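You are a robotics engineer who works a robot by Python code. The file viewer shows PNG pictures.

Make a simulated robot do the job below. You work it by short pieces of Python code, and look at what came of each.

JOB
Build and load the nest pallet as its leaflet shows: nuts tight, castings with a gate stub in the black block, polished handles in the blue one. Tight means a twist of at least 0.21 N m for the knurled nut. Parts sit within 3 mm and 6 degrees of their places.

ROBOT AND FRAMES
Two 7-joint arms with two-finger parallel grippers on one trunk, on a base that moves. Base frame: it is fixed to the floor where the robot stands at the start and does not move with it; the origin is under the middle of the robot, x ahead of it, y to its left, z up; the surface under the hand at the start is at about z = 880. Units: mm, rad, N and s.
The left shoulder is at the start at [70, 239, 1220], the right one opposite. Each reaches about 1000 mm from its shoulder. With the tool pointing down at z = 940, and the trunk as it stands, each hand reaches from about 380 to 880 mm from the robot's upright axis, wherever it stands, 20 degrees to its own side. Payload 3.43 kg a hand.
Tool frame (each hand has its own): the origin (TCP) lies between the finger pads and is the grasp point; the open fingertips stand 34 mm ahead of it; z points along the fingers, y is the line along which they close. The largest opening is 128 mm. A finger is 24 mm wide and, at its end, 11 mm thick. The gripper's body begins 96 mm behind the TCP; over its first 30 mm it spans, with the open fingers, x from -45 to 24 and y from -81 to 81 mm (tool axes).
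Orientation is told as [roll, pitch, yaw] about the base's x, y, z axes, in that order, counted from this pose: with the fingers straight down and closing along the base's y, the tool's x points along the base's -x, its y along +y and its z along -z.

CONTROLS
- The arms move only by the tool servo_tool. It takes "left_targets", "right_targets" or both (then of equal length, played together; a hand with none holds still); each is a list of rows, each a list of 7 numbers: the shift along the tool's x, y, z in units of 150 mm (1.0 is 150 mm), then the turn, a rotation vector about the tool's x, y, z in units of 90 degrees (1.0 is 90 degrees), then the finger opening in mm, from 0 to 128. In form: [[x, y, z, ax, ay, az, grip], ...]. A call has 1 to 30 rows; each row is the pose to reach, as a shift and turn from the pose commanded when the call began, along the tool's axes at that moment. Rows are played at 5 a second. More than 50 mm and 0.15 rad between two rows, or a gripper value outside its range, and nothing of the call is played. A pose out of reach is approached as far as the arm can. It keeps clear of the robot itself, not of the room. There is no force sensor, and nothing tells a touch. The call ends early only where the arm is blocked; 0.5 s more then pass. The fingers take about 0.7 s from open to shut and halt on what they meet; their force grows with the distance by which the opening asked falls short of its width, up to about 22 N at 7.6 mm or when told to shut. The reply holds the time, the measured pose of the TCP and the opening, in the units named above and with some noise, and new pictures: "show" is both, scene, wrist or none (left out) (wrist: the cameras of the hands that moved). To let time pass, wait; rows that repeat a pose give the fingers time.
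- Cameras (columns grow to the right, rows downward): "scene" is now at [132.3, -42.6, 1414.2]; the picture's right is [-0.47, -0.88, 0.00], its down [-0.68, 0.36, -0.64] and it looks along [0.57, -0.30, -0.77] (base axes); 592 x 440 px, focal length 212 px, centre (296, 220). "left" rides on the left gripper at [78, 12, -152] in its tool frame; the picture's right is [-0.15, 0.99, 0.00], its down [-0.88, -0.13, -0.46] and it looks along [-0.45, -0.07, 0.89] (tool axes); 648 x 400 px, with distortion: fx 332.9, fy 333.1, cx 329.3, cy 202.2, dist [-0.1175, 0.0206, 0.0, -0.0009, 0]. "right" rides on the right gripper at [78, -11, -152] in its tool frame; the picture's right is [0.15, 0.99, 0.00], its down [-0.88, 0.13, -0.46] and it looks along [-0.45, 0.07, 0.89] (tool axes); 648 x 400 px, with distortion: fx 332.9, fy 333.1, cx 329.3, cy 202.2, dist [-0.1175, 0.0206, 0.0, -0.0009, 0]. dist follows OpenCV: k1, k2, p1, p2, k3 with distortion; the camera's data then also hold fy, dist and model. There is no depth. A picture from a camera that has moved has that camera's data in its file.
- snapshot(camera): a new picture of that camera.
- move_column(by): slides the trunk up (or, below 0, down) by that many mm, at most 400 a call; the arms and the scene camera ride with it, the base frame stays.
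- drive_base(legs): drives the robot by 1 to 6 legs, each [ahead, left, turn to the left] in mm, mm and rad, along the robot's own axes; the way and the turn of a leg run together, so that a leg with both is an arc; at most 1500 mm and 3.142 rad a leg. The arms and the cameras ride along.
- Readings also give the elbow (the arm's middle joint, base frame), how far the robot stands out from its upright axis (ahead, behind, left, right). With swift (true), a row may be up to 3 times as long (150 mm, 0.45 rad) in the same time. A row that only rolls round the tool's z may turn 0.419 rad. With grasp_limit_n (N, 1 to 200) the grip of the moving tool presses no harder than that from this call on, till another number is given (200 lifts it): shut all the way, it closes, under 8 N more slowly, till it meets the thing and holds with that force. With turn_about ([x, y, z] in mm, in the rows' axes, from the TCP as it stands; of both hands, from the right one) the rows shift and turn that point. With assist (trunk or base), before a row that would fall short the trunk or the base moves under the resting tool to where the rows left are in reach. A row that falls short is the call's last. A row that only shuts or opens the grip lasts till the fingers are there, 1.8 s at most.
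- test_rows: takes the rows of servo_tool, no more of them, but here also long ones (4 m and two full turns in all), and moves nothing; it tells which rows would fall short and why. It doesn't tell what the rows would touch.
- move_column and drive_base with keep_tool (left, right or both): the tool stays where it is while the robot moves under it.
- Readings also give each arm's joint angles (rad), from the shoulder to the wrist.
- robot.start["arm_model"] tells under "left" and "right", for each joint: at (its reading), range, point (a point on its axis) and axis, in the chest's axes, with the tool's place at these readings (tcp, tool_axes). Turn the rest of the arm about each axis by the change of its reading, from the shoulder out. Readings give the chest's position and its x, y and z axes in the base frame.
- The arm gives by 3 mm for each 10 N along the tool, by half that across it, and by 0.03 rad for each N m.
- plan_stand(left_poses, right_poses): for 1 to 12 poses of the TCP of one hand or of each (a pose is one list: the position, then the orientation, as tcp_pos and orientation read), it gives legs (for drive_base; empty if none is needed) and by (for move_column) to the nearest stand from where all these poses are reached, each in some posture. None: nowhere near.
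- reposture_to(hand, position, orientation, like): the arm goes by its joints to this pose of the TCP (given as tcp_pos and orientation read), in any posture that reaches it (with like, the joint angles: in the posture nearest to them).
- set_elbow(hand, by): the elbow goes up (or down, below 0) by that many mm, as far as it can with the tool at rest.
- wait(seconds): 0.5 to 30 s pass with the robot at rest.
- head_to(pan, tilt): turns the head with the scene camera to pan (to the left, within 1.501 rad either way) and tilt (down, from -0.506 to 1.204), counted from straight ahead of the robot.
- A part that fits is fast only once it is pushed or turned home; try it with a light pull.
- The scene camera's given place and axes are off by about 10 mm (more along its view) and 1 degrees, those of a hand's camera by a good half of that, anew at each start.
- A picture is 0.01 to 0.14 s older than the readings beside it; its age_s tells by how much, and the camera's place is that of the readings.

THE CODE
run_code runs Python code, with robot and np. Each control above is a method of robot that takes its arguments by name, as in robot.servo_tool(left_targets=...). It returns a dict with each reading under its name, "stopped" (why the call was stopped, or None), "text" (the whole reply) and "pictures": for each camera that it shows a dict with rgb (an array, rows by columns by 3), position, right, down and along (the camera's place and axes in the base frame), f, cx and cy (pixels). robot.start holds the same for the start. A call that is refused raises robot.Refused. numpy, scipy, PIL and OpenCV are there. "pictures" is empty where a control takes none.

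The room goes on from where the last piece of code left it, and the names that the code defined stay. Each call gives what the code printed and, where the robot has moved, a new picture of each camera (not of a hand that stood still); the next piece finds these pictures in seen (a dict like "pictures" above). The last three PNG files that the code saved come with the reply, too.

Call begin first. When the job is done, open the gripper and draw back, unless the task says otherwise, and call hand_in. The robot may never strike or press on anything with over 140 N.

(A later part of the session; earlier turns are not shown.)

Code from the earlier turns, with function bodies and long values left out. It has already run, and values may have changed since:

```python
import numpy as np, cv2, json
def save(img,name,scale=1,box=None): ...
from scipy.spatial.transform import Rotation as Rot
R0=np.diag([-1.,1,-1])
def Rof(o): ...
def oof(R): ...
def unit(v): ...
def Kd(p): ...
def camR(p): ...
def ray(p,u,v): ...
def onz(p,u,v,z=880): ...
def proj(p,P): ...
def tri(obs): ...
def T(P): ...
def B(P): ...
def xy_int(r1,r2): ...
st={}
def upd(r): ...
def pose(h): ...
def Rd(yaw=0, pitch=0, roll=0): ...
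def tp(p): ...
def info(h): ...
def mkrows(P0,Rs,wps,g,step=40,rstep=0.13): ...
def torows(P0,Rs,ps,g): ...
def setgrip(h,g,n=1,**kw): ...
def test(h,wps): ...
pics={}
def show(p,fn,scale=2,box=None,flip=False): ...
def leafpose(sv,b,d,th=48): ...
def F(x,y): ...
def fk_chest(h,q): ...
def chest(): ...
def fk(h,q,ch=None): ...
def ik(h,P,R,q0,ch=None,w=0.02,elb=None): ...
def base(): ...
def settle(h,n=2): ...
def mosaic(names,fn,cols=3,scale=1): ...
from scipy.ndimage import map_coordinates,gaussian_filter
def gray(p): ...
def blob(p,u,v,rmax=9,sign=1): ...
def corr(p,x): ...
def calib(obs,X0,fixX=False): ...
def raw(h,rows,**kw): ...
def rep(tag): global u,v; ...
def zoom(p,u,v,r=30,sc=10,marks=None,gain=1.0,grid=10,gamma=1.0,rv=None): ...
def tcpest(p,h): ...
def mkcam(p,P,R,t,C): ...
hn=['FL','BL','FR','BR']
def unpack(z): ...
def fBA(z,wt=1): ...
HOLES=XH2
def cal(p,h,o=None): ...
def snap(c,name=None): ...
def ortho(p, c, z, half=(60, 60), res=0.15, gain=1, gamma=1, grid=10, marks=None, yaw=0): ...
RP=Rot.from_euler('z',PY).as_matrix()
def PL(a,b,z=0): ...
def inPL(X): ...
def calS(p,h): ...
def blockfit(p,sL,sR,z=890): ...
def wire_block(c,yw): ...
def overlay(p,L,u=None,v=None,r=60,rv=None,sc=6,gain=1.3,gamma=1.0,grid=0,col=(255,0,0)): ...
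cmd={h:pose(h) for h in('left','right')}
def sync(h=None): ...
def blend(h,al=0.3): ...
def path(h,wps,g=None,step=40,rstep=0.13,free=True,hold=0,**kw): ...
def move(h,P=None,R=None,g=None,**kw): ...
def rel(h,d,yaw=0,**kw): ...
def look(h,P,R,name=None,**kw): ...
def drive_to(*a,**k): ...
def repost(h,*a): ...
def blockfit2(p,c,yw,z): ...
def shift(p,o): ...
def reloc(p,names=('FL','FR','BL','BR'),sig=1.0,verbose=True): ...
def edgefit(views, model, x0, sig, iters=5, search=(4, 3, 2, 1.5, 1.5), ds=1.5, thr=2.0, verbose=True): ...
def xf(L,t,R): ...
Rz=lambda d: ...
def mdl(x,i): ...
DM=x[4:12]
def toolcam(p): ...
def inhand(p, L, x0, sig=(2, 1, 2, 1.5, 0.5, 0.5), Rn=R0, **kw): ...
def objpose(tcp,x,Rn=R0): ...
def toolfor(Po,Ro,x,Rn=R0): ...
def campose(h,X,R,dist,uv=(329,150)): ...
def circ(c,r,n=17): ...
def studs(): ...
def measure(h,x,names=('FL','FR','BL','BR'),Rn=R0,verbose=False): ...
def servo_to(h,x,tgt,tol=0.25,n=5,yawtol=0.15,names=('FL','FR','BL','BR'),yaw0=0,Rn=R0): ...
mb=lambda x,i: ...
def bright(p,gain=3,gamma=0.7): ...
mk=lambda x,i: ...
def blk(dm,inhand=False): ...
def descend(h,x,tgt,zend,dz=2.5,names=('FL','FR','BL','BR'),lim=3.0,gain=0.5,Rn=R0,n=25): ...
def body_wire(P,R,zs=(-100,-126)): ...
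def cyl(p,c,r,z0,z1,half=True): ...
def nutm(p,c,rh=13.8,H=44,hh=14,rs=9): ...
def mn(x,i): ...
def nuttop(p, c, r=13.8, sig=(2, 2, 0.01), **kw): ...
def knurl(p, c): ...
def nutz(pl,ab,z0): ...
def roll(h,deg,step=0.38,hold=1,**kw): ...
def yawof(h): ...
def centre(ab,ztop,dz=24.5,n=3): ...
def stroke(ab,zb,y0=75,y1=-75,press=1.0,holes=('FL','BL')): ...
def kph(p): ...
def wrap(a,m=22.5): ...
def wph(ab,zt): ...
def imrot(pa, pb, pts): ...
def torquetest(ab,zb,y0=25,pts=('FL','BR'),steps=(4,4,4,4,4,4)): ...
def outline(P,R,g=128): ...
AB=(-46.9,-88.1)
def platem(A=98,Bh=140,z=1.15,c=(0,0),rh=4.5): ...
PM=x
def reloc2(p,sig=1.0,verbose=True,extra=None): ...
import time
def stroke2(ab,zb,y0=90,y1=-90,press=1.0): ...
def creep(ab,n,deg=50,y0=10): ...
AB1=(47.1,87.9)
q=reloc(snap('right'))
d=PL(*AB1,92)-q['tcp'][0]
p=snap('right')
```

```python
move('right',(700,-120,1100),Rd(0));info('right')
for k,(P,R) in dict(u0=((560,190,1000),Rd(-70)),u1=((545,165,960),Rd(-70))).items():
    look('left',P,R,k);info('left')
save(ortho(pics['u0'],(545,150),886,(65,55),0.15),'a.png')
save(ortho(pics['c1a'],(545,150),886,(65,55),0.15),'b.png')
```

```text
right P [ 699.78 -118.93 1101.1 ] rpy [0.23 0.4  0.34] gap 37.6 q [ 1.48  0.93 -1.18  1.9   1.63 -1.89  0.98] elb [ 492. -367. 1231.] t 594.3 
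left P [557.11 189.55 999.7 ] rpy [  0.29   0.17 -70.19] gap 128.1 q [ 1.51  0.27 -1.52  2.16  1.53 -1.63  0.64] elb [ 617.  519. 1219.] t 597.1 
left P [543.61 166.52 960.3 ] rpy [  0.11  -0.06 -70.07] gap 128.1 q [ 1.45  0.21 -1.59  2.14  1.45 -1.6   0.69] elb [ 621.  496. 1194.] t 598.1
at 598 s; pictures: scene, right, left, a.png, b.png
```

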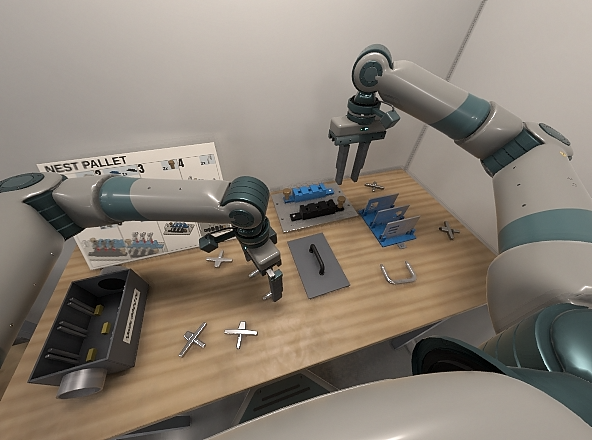

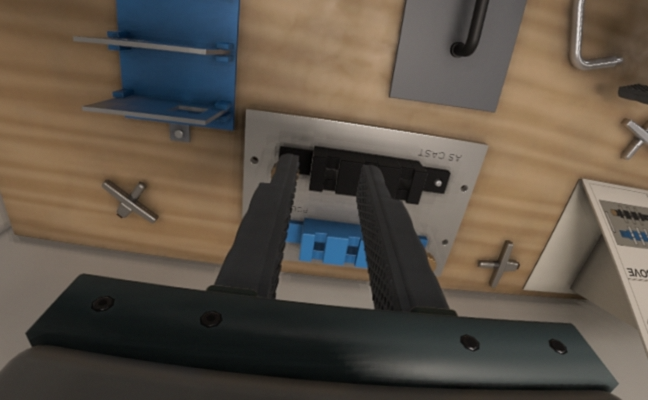

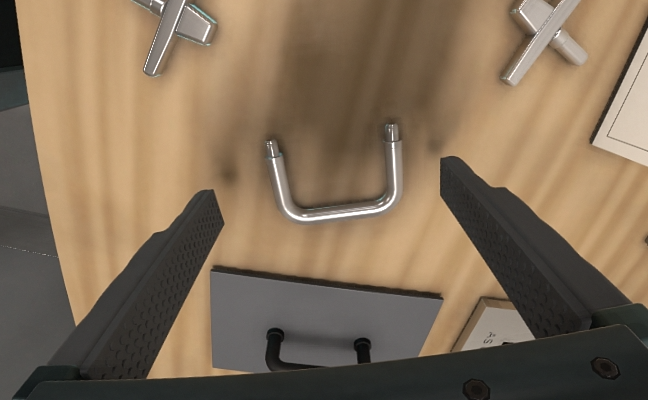

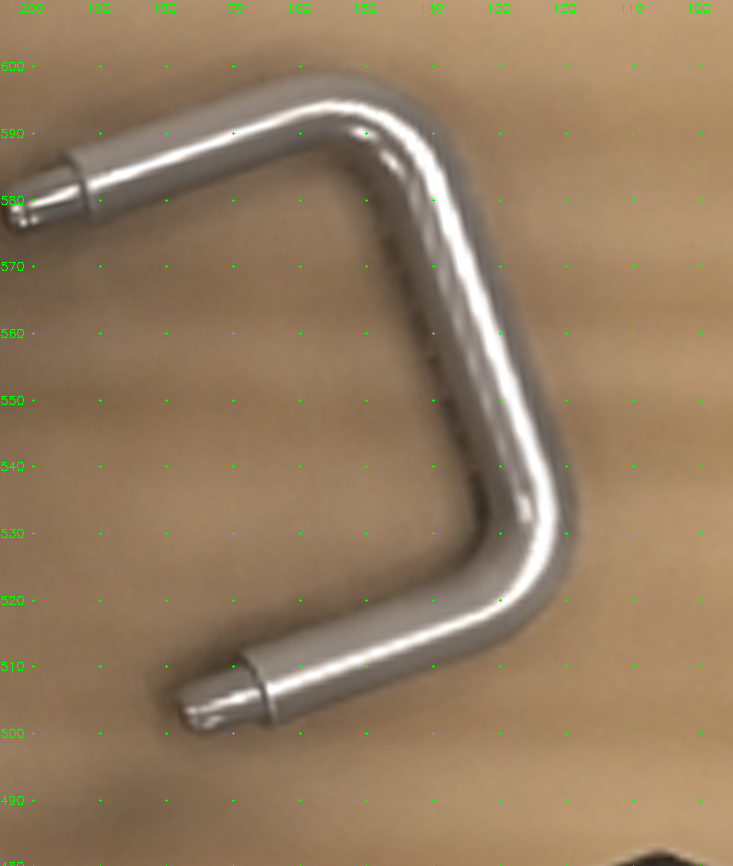

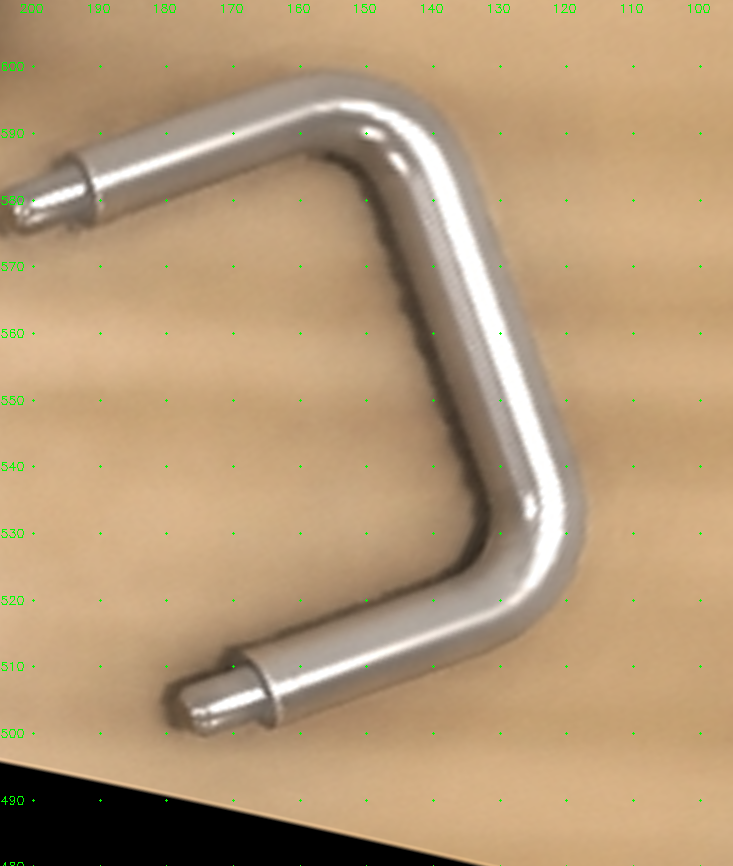

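```python
def tube(cam,pts,r):
    pts=np.array(pts,float);t=np.gradient(pts,axis=0) if len(pts)>2 else np.tile(pts[1]-pts[0],(2,1))
    n=np.cross(t,pts-cam);n/=np.linalg.norm(n,axis=1)[:,None];return [pts+r*n,pts-r*n]
def umodel(cam,Po,Ro,dm=(51,16,6,4,12),part='all'):
    Hc,rc,r,rp,lp=dm;c=Ro.T@(np.array(cam)-Po);L=[]
    for s_ in(1,-1):
        L+=tube(c,[(s_*40,0,1),(s_*40,0,Hc-rc)],r)
        L+=tube(c,[(s_*(40-rc+rc*np.cos(t)),0,Hc-rc+rc*np.sin(t)) for t in np.linspace(0,np.pi/2,9)],r)
        L+=tube(c,[(s_*40,0,-2),(s_*40,0,-lp+2.5)],rp)
    L+=tube(c,[(-40+rc,0,Hc),(40-rc,0,Hc)],r)
    return xf(L,Po,Ro)
def lying(th):  # x_O at azimuth th, y_O up
    c_,s_=np.cos(np.radians(th)),np.sin(np.radians(th));return np.array([[c_,s_,0],[0,0,1],[s_,-c_,0]]).T
vs=[pics[k] for k in('u0','u1','c1a','calL6','calL2')]
mu=lambda x,i:umodel(vs[i]['position'],x[:3]+x[8+3*i:11+3*i],lying(x[3]),(*x[4:8],12))
x=edgefit(vs,mu,[543.9,179.7,886.5,19.4,51,16,6,4]+[0]*15,[2,2,1,1,2,2,.3,.3]+[.5]*15,search=(2.5,2,1.5),iters=3,ds=2);print(x[:8],x[8:]);UD=(*x[4:8],12)
mosaic([overlay(vs[i],mu(x,i),r=80,rv=65,sc=5) for i in(1,2)],'a.png',2);xU=x
```

```text
edgefit n 747 of 843 mad 0.17
[543.66 180.   884.81  19.3   50.64  16.56   5.87   4.03] [-0.23  0.32 -0.35 -0.19  0.41  0.56 -0.07  0.01  0.21  0.41 -0.02 -0.38  0.07 -0.71 -0.47]
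at 598 s; pictures: a.png
```

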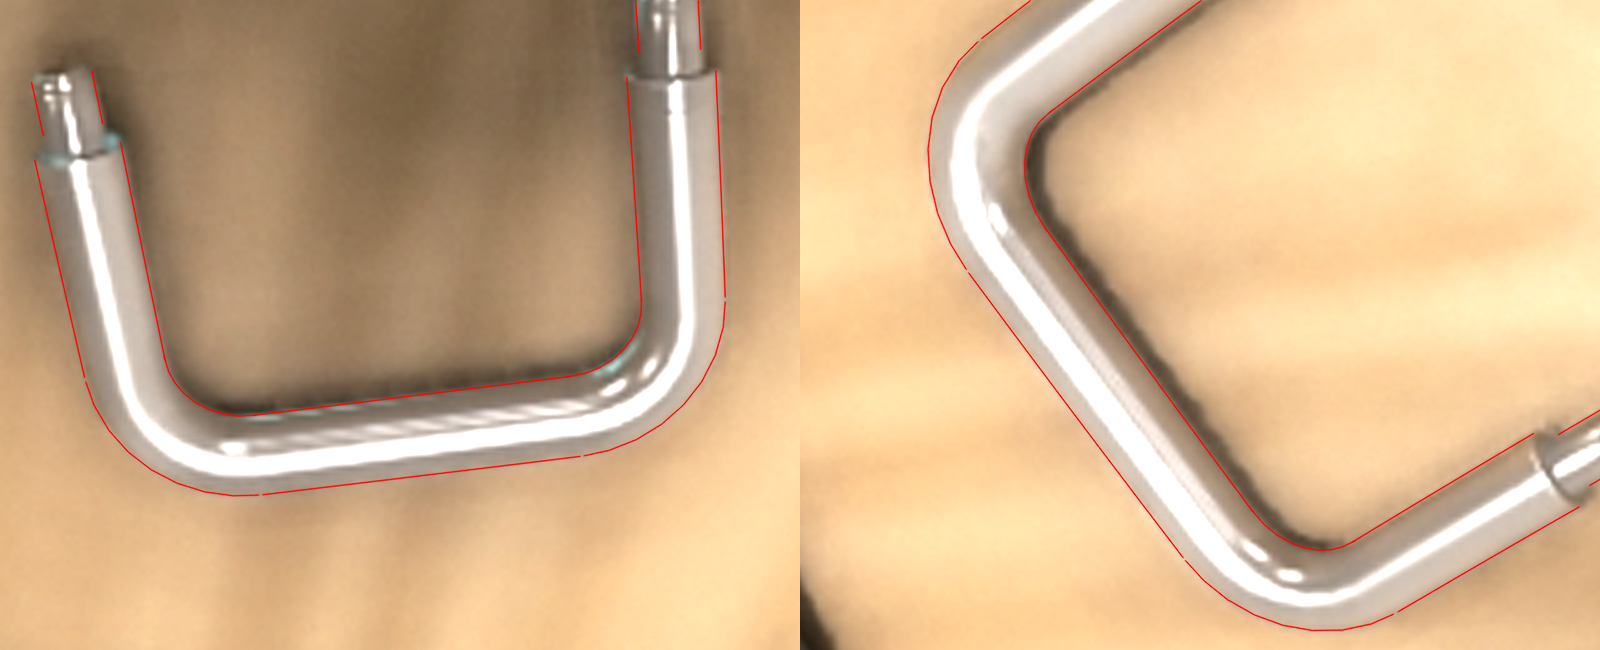

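```python
ZT=879.6
def fine(h,P,n=3,tol=0.7):
    for i in range(n):
        p=snap(h);d=np.array(P)-p['tcp'][0]
        if np.abs(d).max()<tol: break
        rel(h,d*0.8,hold=1,free=False)
    return d
Ro=lying(xU[3]);G=xU[:3]+Ro@[0,0,20];print(G)
move('left',(G[0],G[1],930),Rd(xU[3]-90),g=110,step=15,hold=1)
print(fine('left',(G[0],G[1],930),n=2));rel('left',(0,0,-14.5),step=6,hold=1,free=False);print(fine('left',(G[0],G[1],915),n=2,tol=0.9))
p=snap('left');info('left')
print(setgrip('left',95,2),setgrip('left',70,3))
rel('left',(0,0,20),step=8,free=False,hold=1);sync('left');rel('left',(0,0,60));info('left')
p=snap('left','u2');c=toolcam(p)
RLO=np.array([[0,1,0],[0,0,-1],[-1,0,0]],float).T   # part axes in the picking tool's frame (camera on the pegs' side)
def rv(x): return Rot.from_rotvec(np.radians(x)).as_matrix()
mu=lambda x,i:umodel(c['position'],x[:3],RLO@rv(x[3:6]),UD)
xL=edgefit([c],mu,[20,0,29.5,0,0,0],[2,.5,1.5,1,.5,.5]);print(xL)
save(overlay(c,mu(xL,0),r=110,rv=70,sc=6),'a.png')
```

```text
[550.27 161.12 884.81]
[ 0.89 -0.04  0.16]
[ 0.07  0.09 -0.84]
left P [549.9  160.86 915.3 ] rpy [ -0.11   0.   -70.65] gap 109.8 q [ 1.39  0.2  -1.65  2.09  1.36 -1.56  0.65] elb [ 615.  493. 1165.] t 601.3 
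94.8 90.1
left P [551.03 161.03 995.1 ] rpy [ -0.17   0.34 -70.65] gap 90.1 q [ 1.5   0.2  -1.53  2.12  1.53 -1.63  0.67] elb [ 626.  492. 1215.] t 605.1 
edgefit n 198 of 218 mad 0.17
[20.93  0.02 31.29 -0.48  0.22 -0.23]
at 605 s; pictures: scene, left, a.png
```

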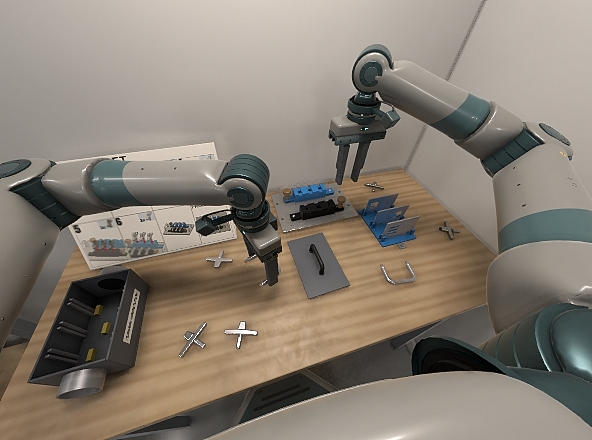

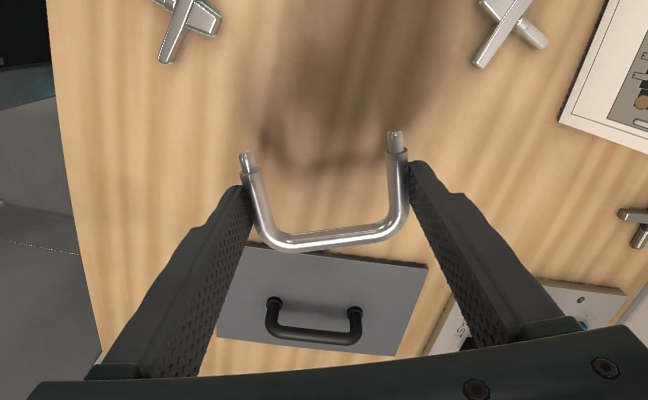

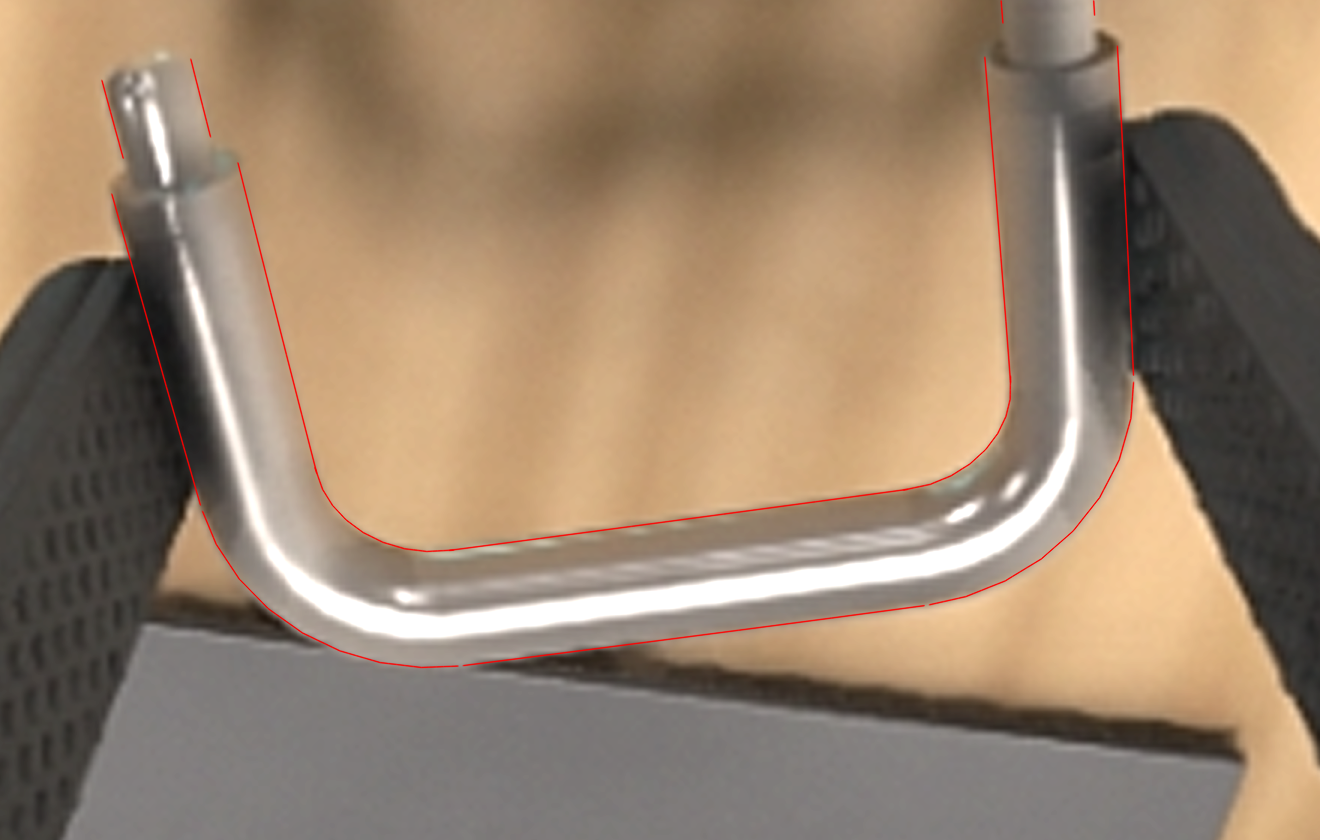

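```python
HO=np.array([640,185,1050.])
RHO=Rot.from_euler('x',45,degrees=True).as_matrix()   # part orientation at handover
Pl,Rl=toolfor(HO,RHO,xL,RLO);print(Pl,np.degrees(oof(Rl)),ik('left',Pl,Rl,st['left_joint angles']))
Pr=HO+RHO@[0,0,130];Rr_=RHO@R0;print(Pr,ik('right',Pr,Rr_,st['right_joint angles']),ik('right',HO+RHO@[0,0,70],Rr_,st['right_joint angles']))
print(outline(Pl,Rl,92))
move('left',Pl,Rl,hold=2);info('left')
move('right',Pr,Rr_,g=40,hold=2);info('right')
pl=snap('left','u3');pr=snap('right','u4')
Po,Ro=objpose(pl['tcp'],xL,RLO);print(Po,Rot.from_matrix(RHO.T@Ro).as_rotvec(degrees=True))
save(overlay(pr,umodel(pr['position'],Po,Ro,UD),r=100,rv=100,sc=5),'a.png')
```

```text
[ 639.77  192.02 1086.99] [  0.44 -44.51 -90.3 ] (array([ 1.26,  0.63, -1.13,  2.1 ,  1.61, -1.15, -0.19]), np.float64(0.0), array([ 549.,  664., 1145.]))
[ 640.     93.08 1141.92] (array([ 1.25,  0.85, -0.93,  2.12,  1.85, -1.27,  1.24]), np.float64(0.0), array([ 504., -347., 1164.])) (array([ 1.17,  0.76, -0.96,  2.13,  1.7 , -1.24,  1.29]), np.float64(0.0), array([ 521., -318., 1131.]))
[[ 696.91  168.19 1063.06]
 [ 582.91  168.17 1062.43]
 [ 720.38  259.33 1155.89]
 [ 558.39  259.31 1154.99]
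 [ 639.09  248.27 1208.38]
 [ 669.59  377.05 1115.59]
 [ 609.59  377.04 1115.26]
 [ 639.57  350.84 1120.15]
 [ 638.82  357.47 1255.27]]
left P [ 638.53  194.03 1086.1 ] rpy [  0.63 -44.58 -90.58] gap 90.1 q [ 1.29  0.65 -1.18  2.12  1.62 -1.1  -0.19] elb [ 545.  673. 1161.] t 607.2 
right P [ 639.45   92.29 1142.2 ] rpy [44.86 -0.06  0.06] gap 39.4 q [ 1.29  0.87 -0.99  2.13  1.86 -1.23  1.24] elb [ 500. -352. 1179.] t 609.9 
[ 639.01  187.79 1048.85] [-0.06 -0.16 -0.09]
at 610 s; pictures: scene, right, left, a.png
```

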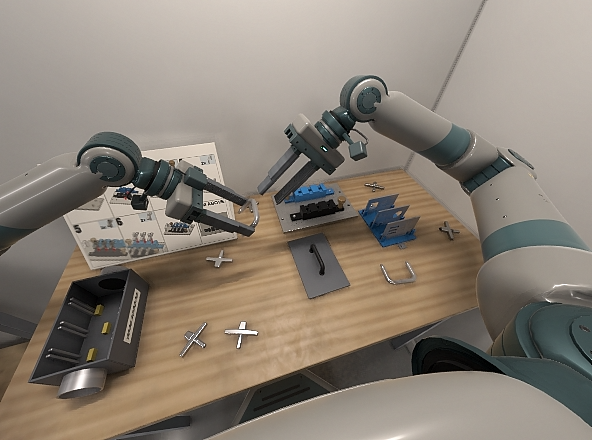

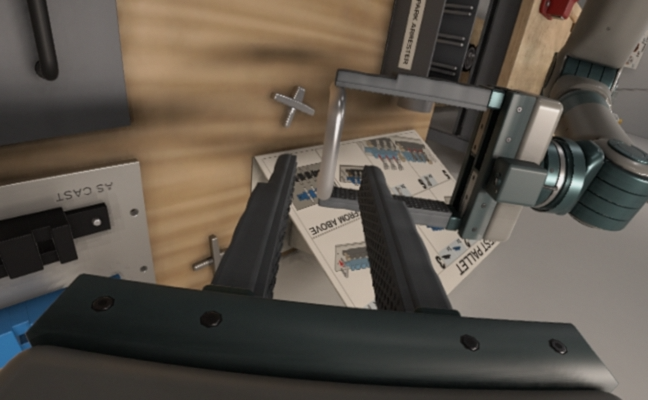

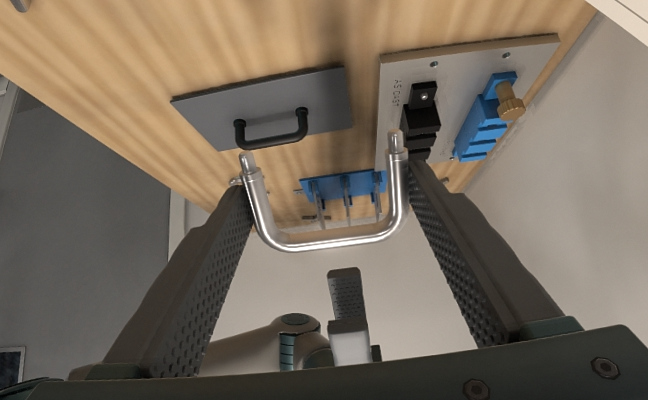

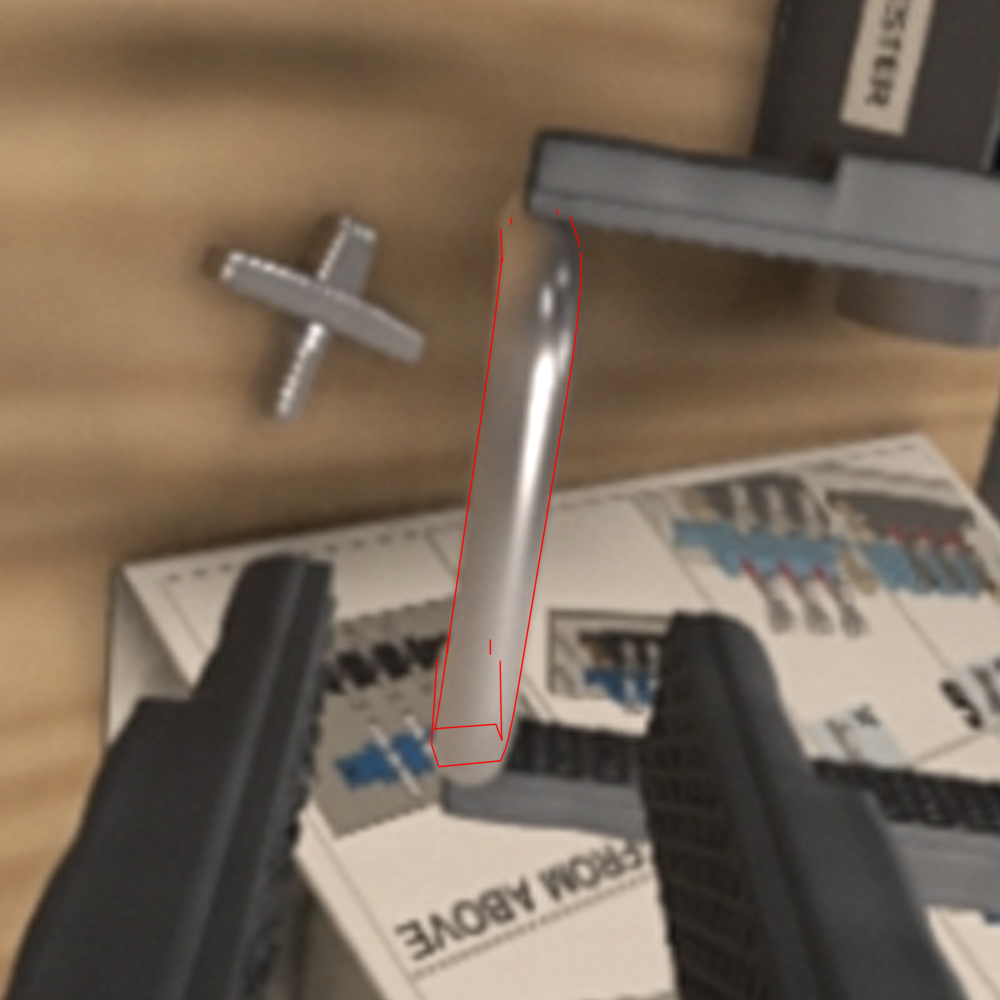

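```python
def crossbar_fit(pr,Po,Ro):
    m=lambda x,i:xf(tube(Ro.T@(pr['position']-Po),[(-24,x[0],UD[0]),(24,x[0],UD[0])],UD[2]),Po,Ro)
    return edgefit([pr],m,[0],[2],ds=1,verbose=False)[0]
Rr_=Ro@R0;Pr=Po+Ro@[0,0,UD[0]+22]
move('right',Pr,Rr_,step=15,hold=2)
for i in range(3):
    pr=snap('right');pl=snap('left');Po,Ro=objpose(pl['tcp'],xL,RLO);dy=crossbar_fit(pr,Po,Ro)
    d=Ro.T@(Po+Ro@[0,dy,UD[0]+22]-pr['tcp'][0]);print(dy,d)
    if abs(d[1])<0.5 and abs(d[0])<1.5 and abs(d[2])<2: break
    if i<2: rel('right',Ro@d*0.85,hold=1)
print(setgrip('right',17,2),setgrip('right',0,3))
print(setgrip('left',112,3))
rel('left',-cmd['left'][1][:,2]*25,step=12,free=False,hold=1);sync('left');sync('right');info('right');info('left')
pl=snap('left','u5');pr=snap('right','u6')
mosaic([overlay(q,umodel(q['position'],*objpose(pr['tcp'],[0,0,UD[0]+22,0,0,0]),UD),r=100,rv=90,sc=4) for q in(pl,pr)],'a.png',2)
```

```text
-0.6324903184913685 [-0.77  0.17  0.06]
16.3 10.2
112.2
right P [ 640.28  136.85 1099.7 ] rpy [44.81 -0.06  0.  ] gap 10.1 q [ 1.24  0.78 -1.05  2.15  1.72 -1.18  1.3 ] elb [ 522. -325. 1151.] t 615.4 
left P [ 640.74  211.7  1104.3 ] rpy [  0.4  -44.58 -90.41] gap 112.2 q [ 1.32  0.69 -1.15  2.12  1.68 -1.13 -0.21] elb [ 538.  684. 1170.] t 615.4
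at 615 s; pictures: scene, right, left, a.png
```

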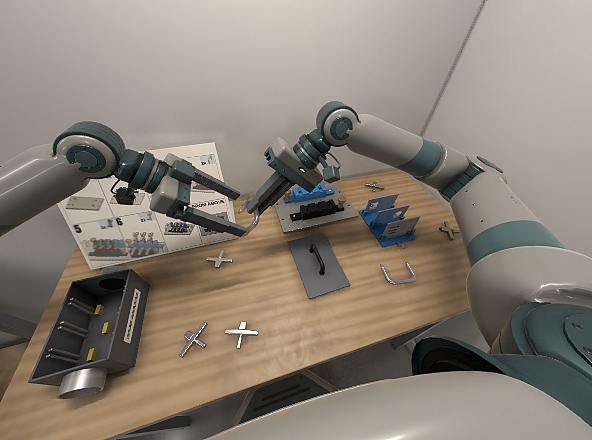

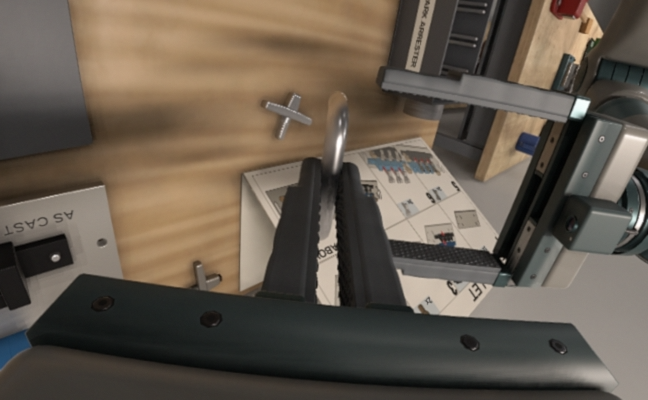

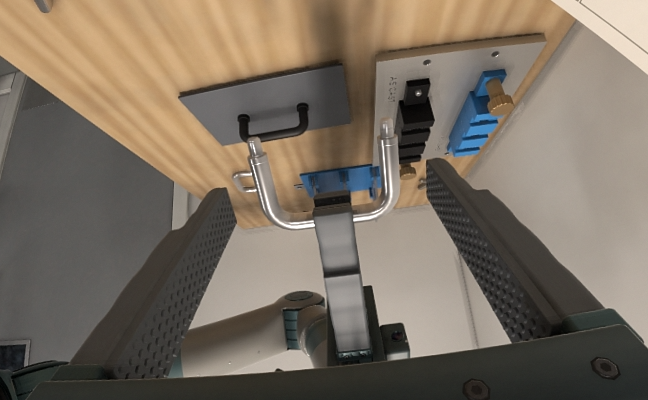

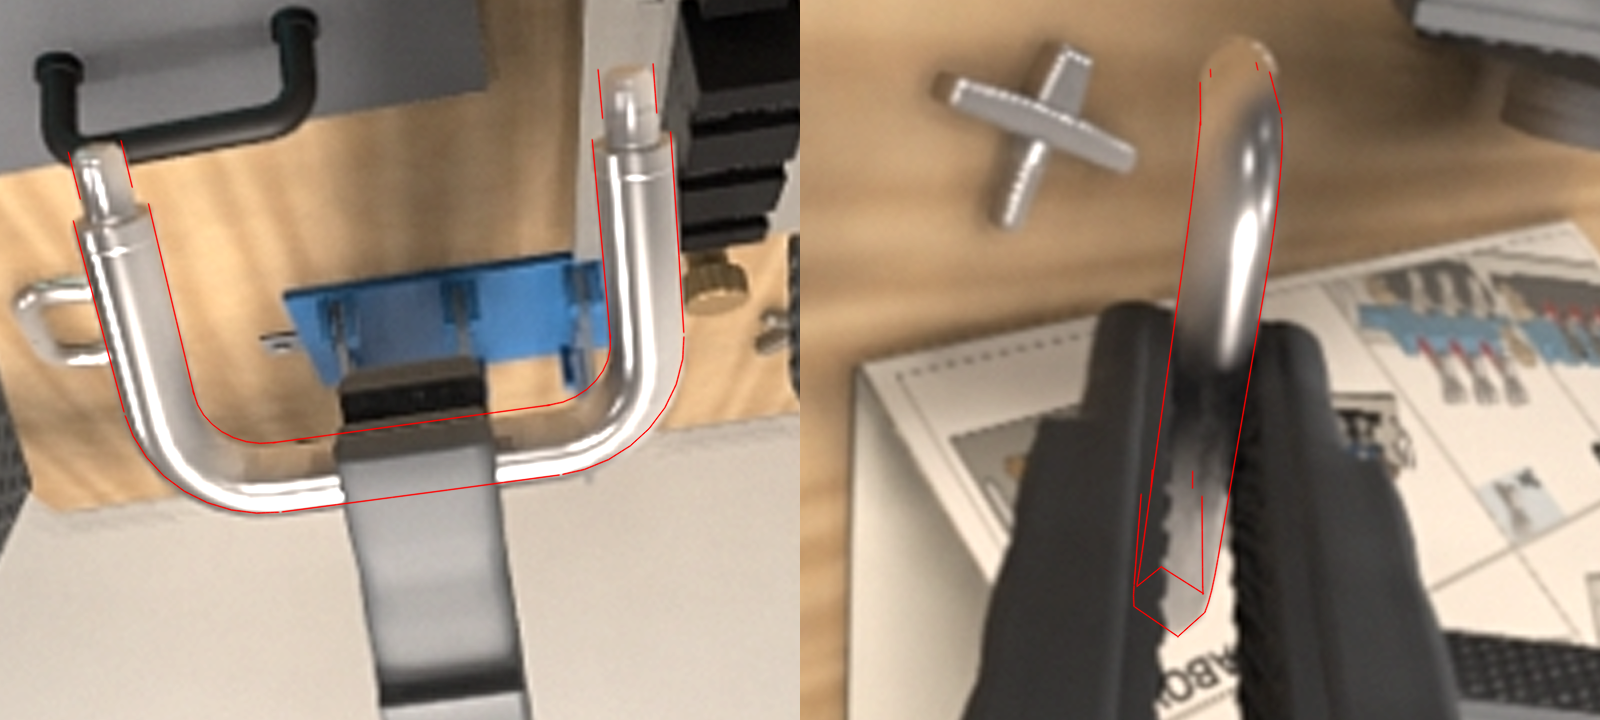

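```python
xR_=np.array([0,0,UD[0]+22,0,0,0.])
move('left',(620,290,1130),Rd(-70,-40))
P,R=toolfor(PL(0,128,70),RP,xR_);path('right',[((720,90,1090),Rd(0,0,20)),(P,R)]);info('right')
P,R=toolfor(PL(0,128,28),RP,xR_);move('right',P,R,step=15,hold=2)
views=[]
for Rl,dist in((Rd(-50,-45),300),(Rd(-8,-48),330)):
    Pl=campose('left',PL(0,128,45),Rl,dist,(329,150));print(Pl,ik('left',Pl,Rl,st['left_joint angles']));print(outline(Pl,Rl)[[0,1,2,5,8]]);views.append((Pl,Rl))
```

```text
right P [ 799.17   59.94 1036.8 ] rpy [ 0.17  0.   -0.  ] gap 10.1 q [ 1.51  0.49 -1.37  1.54  1.51 -1.74  1.06] elb [ 598. -221. 1222.] t 618.6 
[ 729.01  146.64 1033.53] (array([ 1.23,  0.45, -1.25,  2.08,  0.89, -1.23,  0.67]), np.float64(0.0), array([ 577.,  598., 1111.]))
[[ 801.92  176.43 1009.48]
 [ 687.01   80.01 1009.48]
 [ 747.43  250.7  1101.41]
 [ 632.91  307.84 1060.4 ]
 [ 621.75  274.47 1200.4 ]]
[ 658.33   81.75 1039.78] (array([ 1.3 ,  0.01, -1.46,  2.13,  0.52, -2.  ,  1.63]), np.float64(0.0), array([ 614.,  410., 1124.]))
[[ 693.78  152.5  1017.03]
 [ 672.91    3.96 1017.03]
 [ 598.95  171.89 1104.02]
 [ 477.9   137.4  1056.92]
 [ 484.65  106.15 1197.69]]
at 620 s; pictures: scene, right, left
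```

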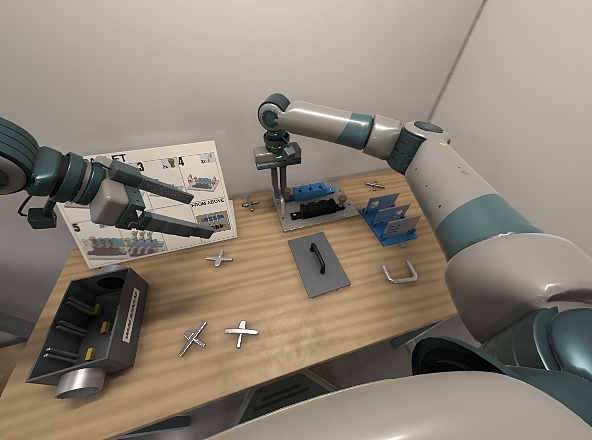

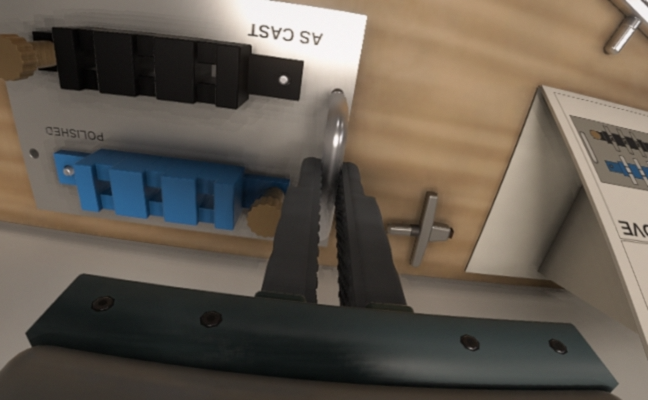

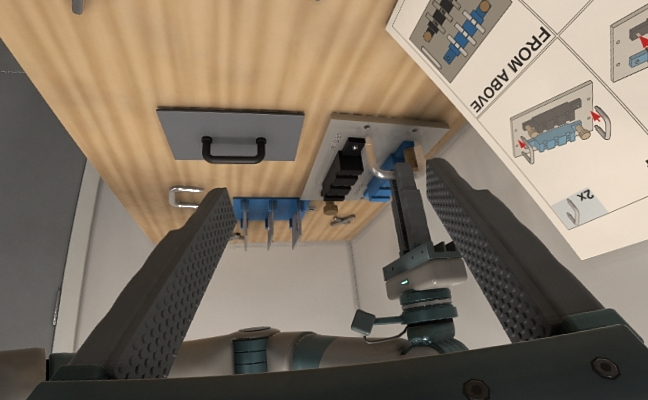

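```python
def blockwire(row):
    return xf(blk(DM)[:4],PL(47*row,0,0.2),RP)
obs=[]
for Pl,Rl in views:
    q=look('left',Pl,Rl,step=30);info('left');obs.append(reloc2(q))
pr=reloc2(snap('right'))
def fitU(vs,pr,x0,sig=(1.5,.3,1.5,1.5,1,.2)):
    def m(x,i):
        # rotation about the crossbar's centre
        P,R=pr['tcp'];Ro=R@R0@rv(x[3:6]);C=P+R@[x[0],x[1],x[2]-UD[0]];return umodel(vs[i]['position'],C-Ro@[0,0,UD[0]],Ro,UD)
    x=edgefit(vs,m,x0,sig,search=(2.5,2,1.5),iters=3);Ro=R0@rv(x[3:6])
    xo=np.r_[np.array([x[0],x[1],x[2]-UD[0]])-Ro@[0,0,UD[0]],x[3:6]]
    return xo,[m(x,i) for i in range(len(vs))]
xR_,Ls=fitU(obs+[pr],pr,[0,0,UD[0]+22,0,0,0]);print(xR_)
Po,Ro=objpose(pr['tcp'],xR_);print(inPL(Po),Rot.from_matrix(RP.T@Ro).as_rotvec(degrees=True))
hs=[circ(HOLES[n],4.5) for n in('FL','BL')]
mosaic([overlay(q,L+hs,r=60,rv=60,sc=6)[::-1,::-1] for q,L in zip(obs,Ls)],'a.png',2)
```

```text
left P [ 728.14  146.32 1035.8 ] rpy [  0.52 -45.15 -50.36] gap 112.2 q [ 1.26  0.46 -1.29  2.1   0.89 -1.21  0.71] elb [ 579.  601. 1126.] t 622.5 
edgefit n 314 of 426 mad 0.1
reloc2 [ 1.09  0.15 -0.46]
left P [ 658.88   80.04 1040.6 ] rpy [ -0.46 -47.78  -7.56] gap 112.2 q [ 1.27  0.   -1.44  2.14  0.5  -2.02  1.61] elb [ 612.  406. 1118.] t 624.3 
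edgefit n 332 of 426 mad 0.16
reloc2 [ 1.08  0.72 -0.81]
edgefit n 224 of 426 mad 0.13
reloc2 [ 0.07 -0.08 -0.45]
edgefit n 472 of 686 mad 0.19
[ 0.63  0.53 72.22  0.65  0.12  0.07]
[ -0.89 126.31  29.21] [0.77 0.23 0.17]
at 624 s; pictures: scene, left, a.png
```

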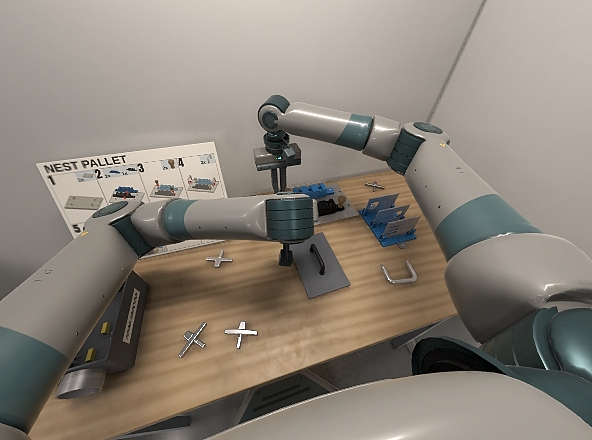

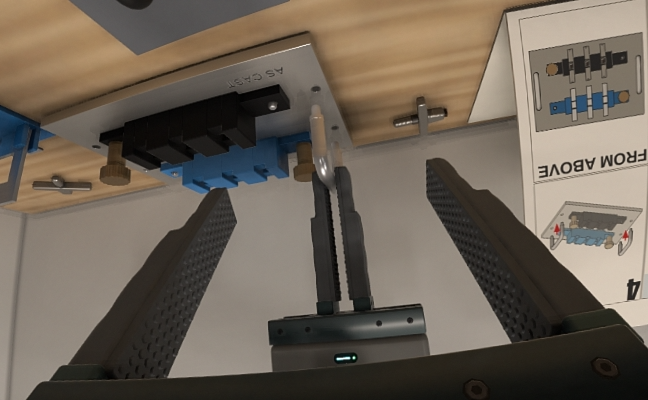

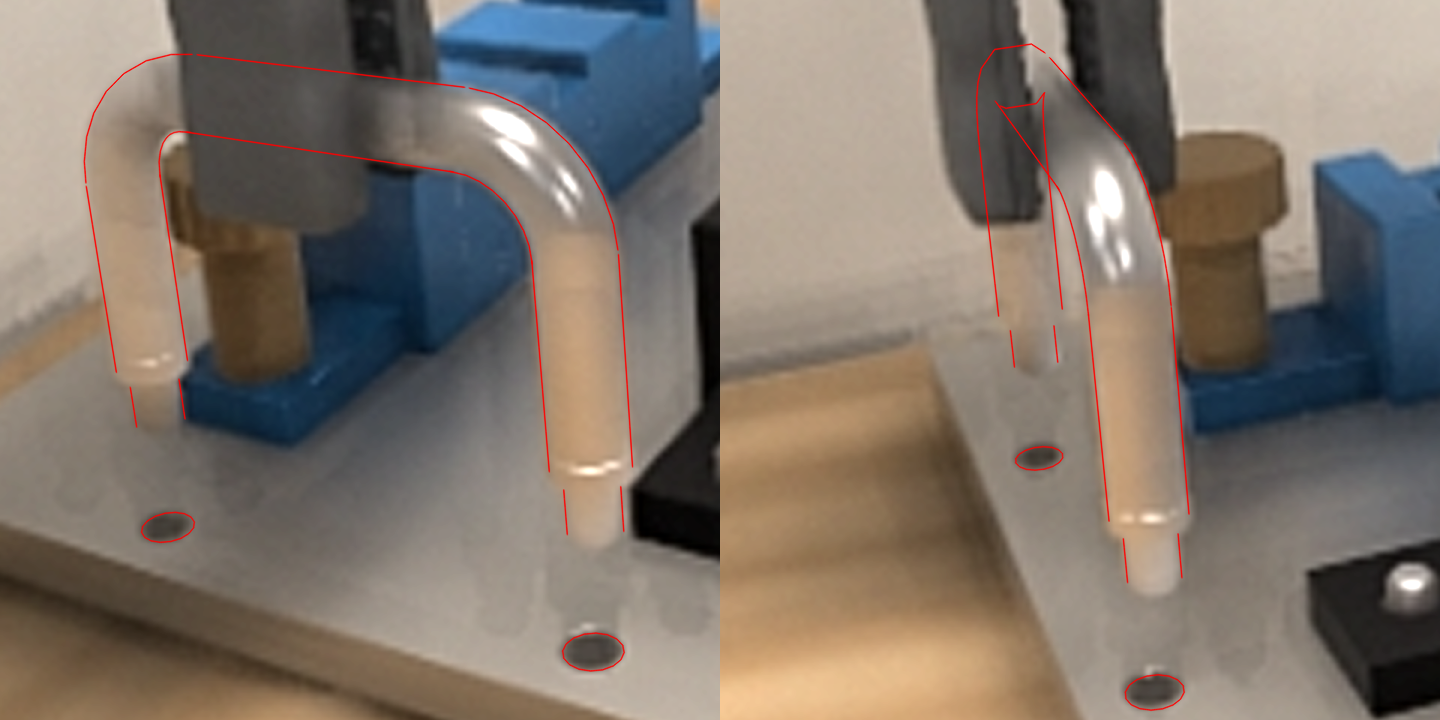

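```python
from scipy.ndimage import spline_filter
def _samples(L,ds):
    P=[];D=[]
    for l in L:
        l=np.array(l,float)
        for j in range(len(l)-1):
            n=max(1,int(np.linalg.norm(l[j+1]-l[j])/ds));t=(np.arange(n)+.5)/n;P.append(l[j]+t[:,None]*(l[j+1]-l[j]));D.append(np.tile(unit(l[j+1]-l[j]),(n,1)))
    return np.vstack(P),np.vstack(D)
PLS=_samples(platem(PM[0],PM[1],PM[2],PM[3:5])+[circ(HOLES[n]+[0,0,.3],4.55,13) for n in hn],2.0)
def reloc2(p,sig=1.2,verbose=True,S_=None):
    P,D=S_ or PLS;G=[spline_filter(gaussian_filter(p['rgb'][...,c].astype(float),0.6),3,mode='nearest') for c in range(3)];o=np.zeros(3)
    for S in(3.5,2,1.5):
        uv=proj(p,P-o);t=proj(p,P-o+D*.2)-uv;t/=np.linalg.norm(t,axis=1)[:,None];n=np.stack([-t[:,1],t[:,0]],1)
        ss=np.arange(-S-.5,S+.51,.1);Q=uv[:,None,:]+ss[None,:,None]*n[:,None,:]
        I=np.stack([map_coordinates(g,[Q[...,1],Q[...,0]],order=3,mode='nearest',prefilter=False) for g in G]);gr=np.sqrt(((I[...,10:]-I[...,:-10])**2).mean(0));ss=ss[5:-5]
        k=gr.argmax(1);m=gr.max(1);ok=(k>0)&(k<len(ss)-1)&(m>4)&(uv[:,0]>3)&(uv[:,0]<645)&(uv[:,1]>3)&(uv[:,1]<397)
        J=np.stack([((proj(p,P-o-0.1*e)-uv)*n).sum(1)/0.1 for e in np.eye(3)],1)[ok];r=ss[k][ok];w0=np.minimum(1,m[ok]/8)**2;d=np.zeros(3)
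        for sc in(1.5,1,.6,.4,.3,.3):
            w=w0/(1+((J@d-r)/sc)**2)/.6**2;d=np.linalg.solve(J.T@(w[:,None]*J)+np.eye(3)/sig**2,J.T@(w*r)-o/sig**2)
        res=J@d-r;o=o+d
    if verbose: print('reloc2',o,'n',ok.sum(),'inl',(abs(res)<.4).sum())
    return shift(p,o)
def measure(h,x,names=None,Rn=R0,verbose=False):
    p=reloc2(snap(h),verbose=verbose);Po,Ro=objpose(p['tcp'],x,Rn)
    return inPL(Po),Rot.from_matrix(RP.T@Ro).as_rotvec(degrees=True),p
t0=time.time();print(measure('right',xR_,verbose=True)[:2],time.time()-t0)
HL=inPL((HOLES['FL']+HOLES['BL'])/2);HR=inPL((HOLES['FR']+HOLES['BR'])/2);print(HL,HR)
move('left',*views[0],step=30)
P,R=toolfor(PL(0,128,18),RP,xR_);move('right',P,R,step=6,hold=2)
p=servo_to('right',xR_,(0,128,15),n=5,tol=.3,yawtol=.3)
pl=reloc2(snap('left'));Po,Ro=objpose(p['tcp'],xR_)
save(overlay(pl,umodel(pl['position'],Po,Ro,UD)+hs,r=70,rv=60,sc=8)[::-1,::-1],'a.png')
```

```text
reloc2 [ 0.09 -0.07 -0.45] n 309 inl 261
(array([ -0.87, 126.32,  29.2 ]), array([0.77, 0.23, 0.17])) 1.3037703037261963
[  0.   127.98   0.07] [   0.   -127.98   -0.07]
 at [  0.63 126.58  18.86] [0.2  0.   0.22]
 at [ -0.07 127.88  15.18] [ 0.25  0.06 -0.29]
reloc2 [ 0.3  -0.37  0.02] n 379 inl 308
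at 628 s; pictures: scene, right, left, a.png
```

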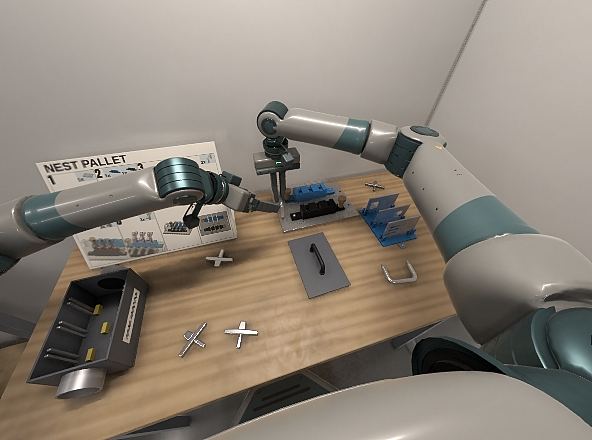

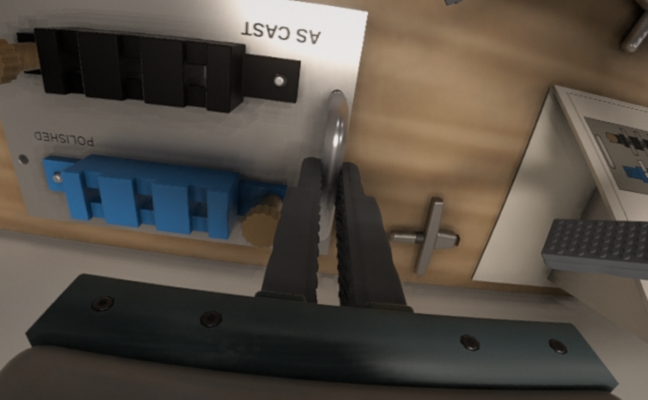

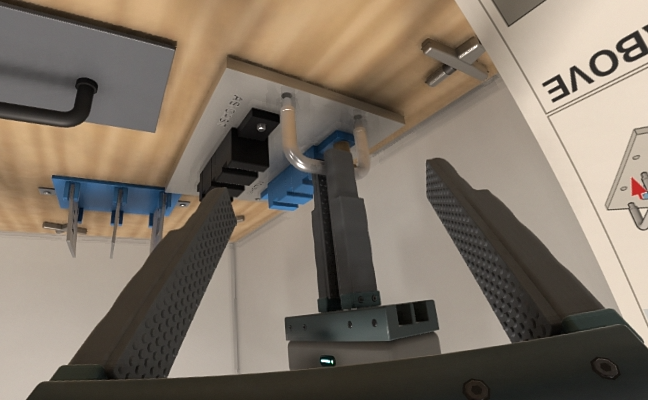

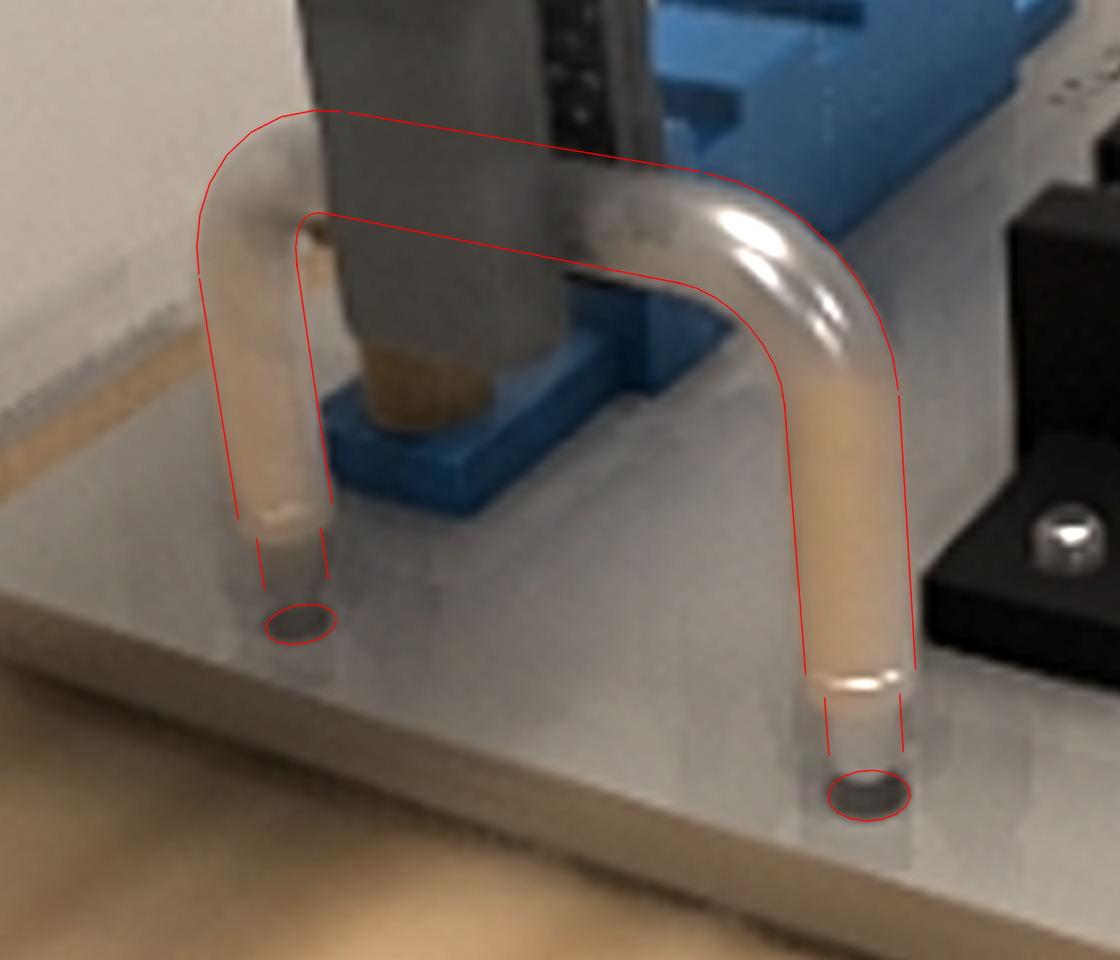

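```python
p=descend('right',xR_,(0,128),-1,dz=2,lim=3.0)
pl=reloc2(snap('left'));Po,Ro=objpose(p['tcp'],xR_)
save(overlay(pl,umodel(pl['position'],Po,Ro,UD)+hs,r=70,rv=60,sc=8)[::-1,::-1],'a.png')
```

```text
[ -0.54 128.2   13.05] [ 0.25  0.17 -0.29] lag [ 0.06  0.58 -0.06]
[ -0.13 128.38  11.77] [ 0.25  0.17 -0.29] lag [-0.08  0.3  -0.78]
[  0.05 128.44   9.4 ] [ 0.25  0.17 -0.29] lag [-0.2   0.04 -0.41]
[ -0.23 128.53   7.69] [ 0.14  0.06 -0.29] lag [ 0.2  -0.41 -0.7 ]
[ -0.59 128.04   5.43] [ 0.25  0.06 -0.29] lag [ 0.67 -0.04 -0.45]
[  0.48 128.49   3.32] [ 0.25  0.23 -0.35] lag [-0.31 -0.51 -0.33]
[  0.45 128.02   1.16] [ 0.25  0.12 -0.35] lag [-0.38 -0.29 -0.17]
[  0.03 128.24   0.89] [ 0.37  0.12 -0.41] lag [-0.18 -0.37 -1.9 ]
[  0.02 128.29   0.89] [ 0.37  0.12 -0.41] lag [-0.19 -0.54 -3.9 ]
reloc2 [1.36 0.23 0.06] n 358 inl 313
at 634 s; pictures: scene, right, a.png
```

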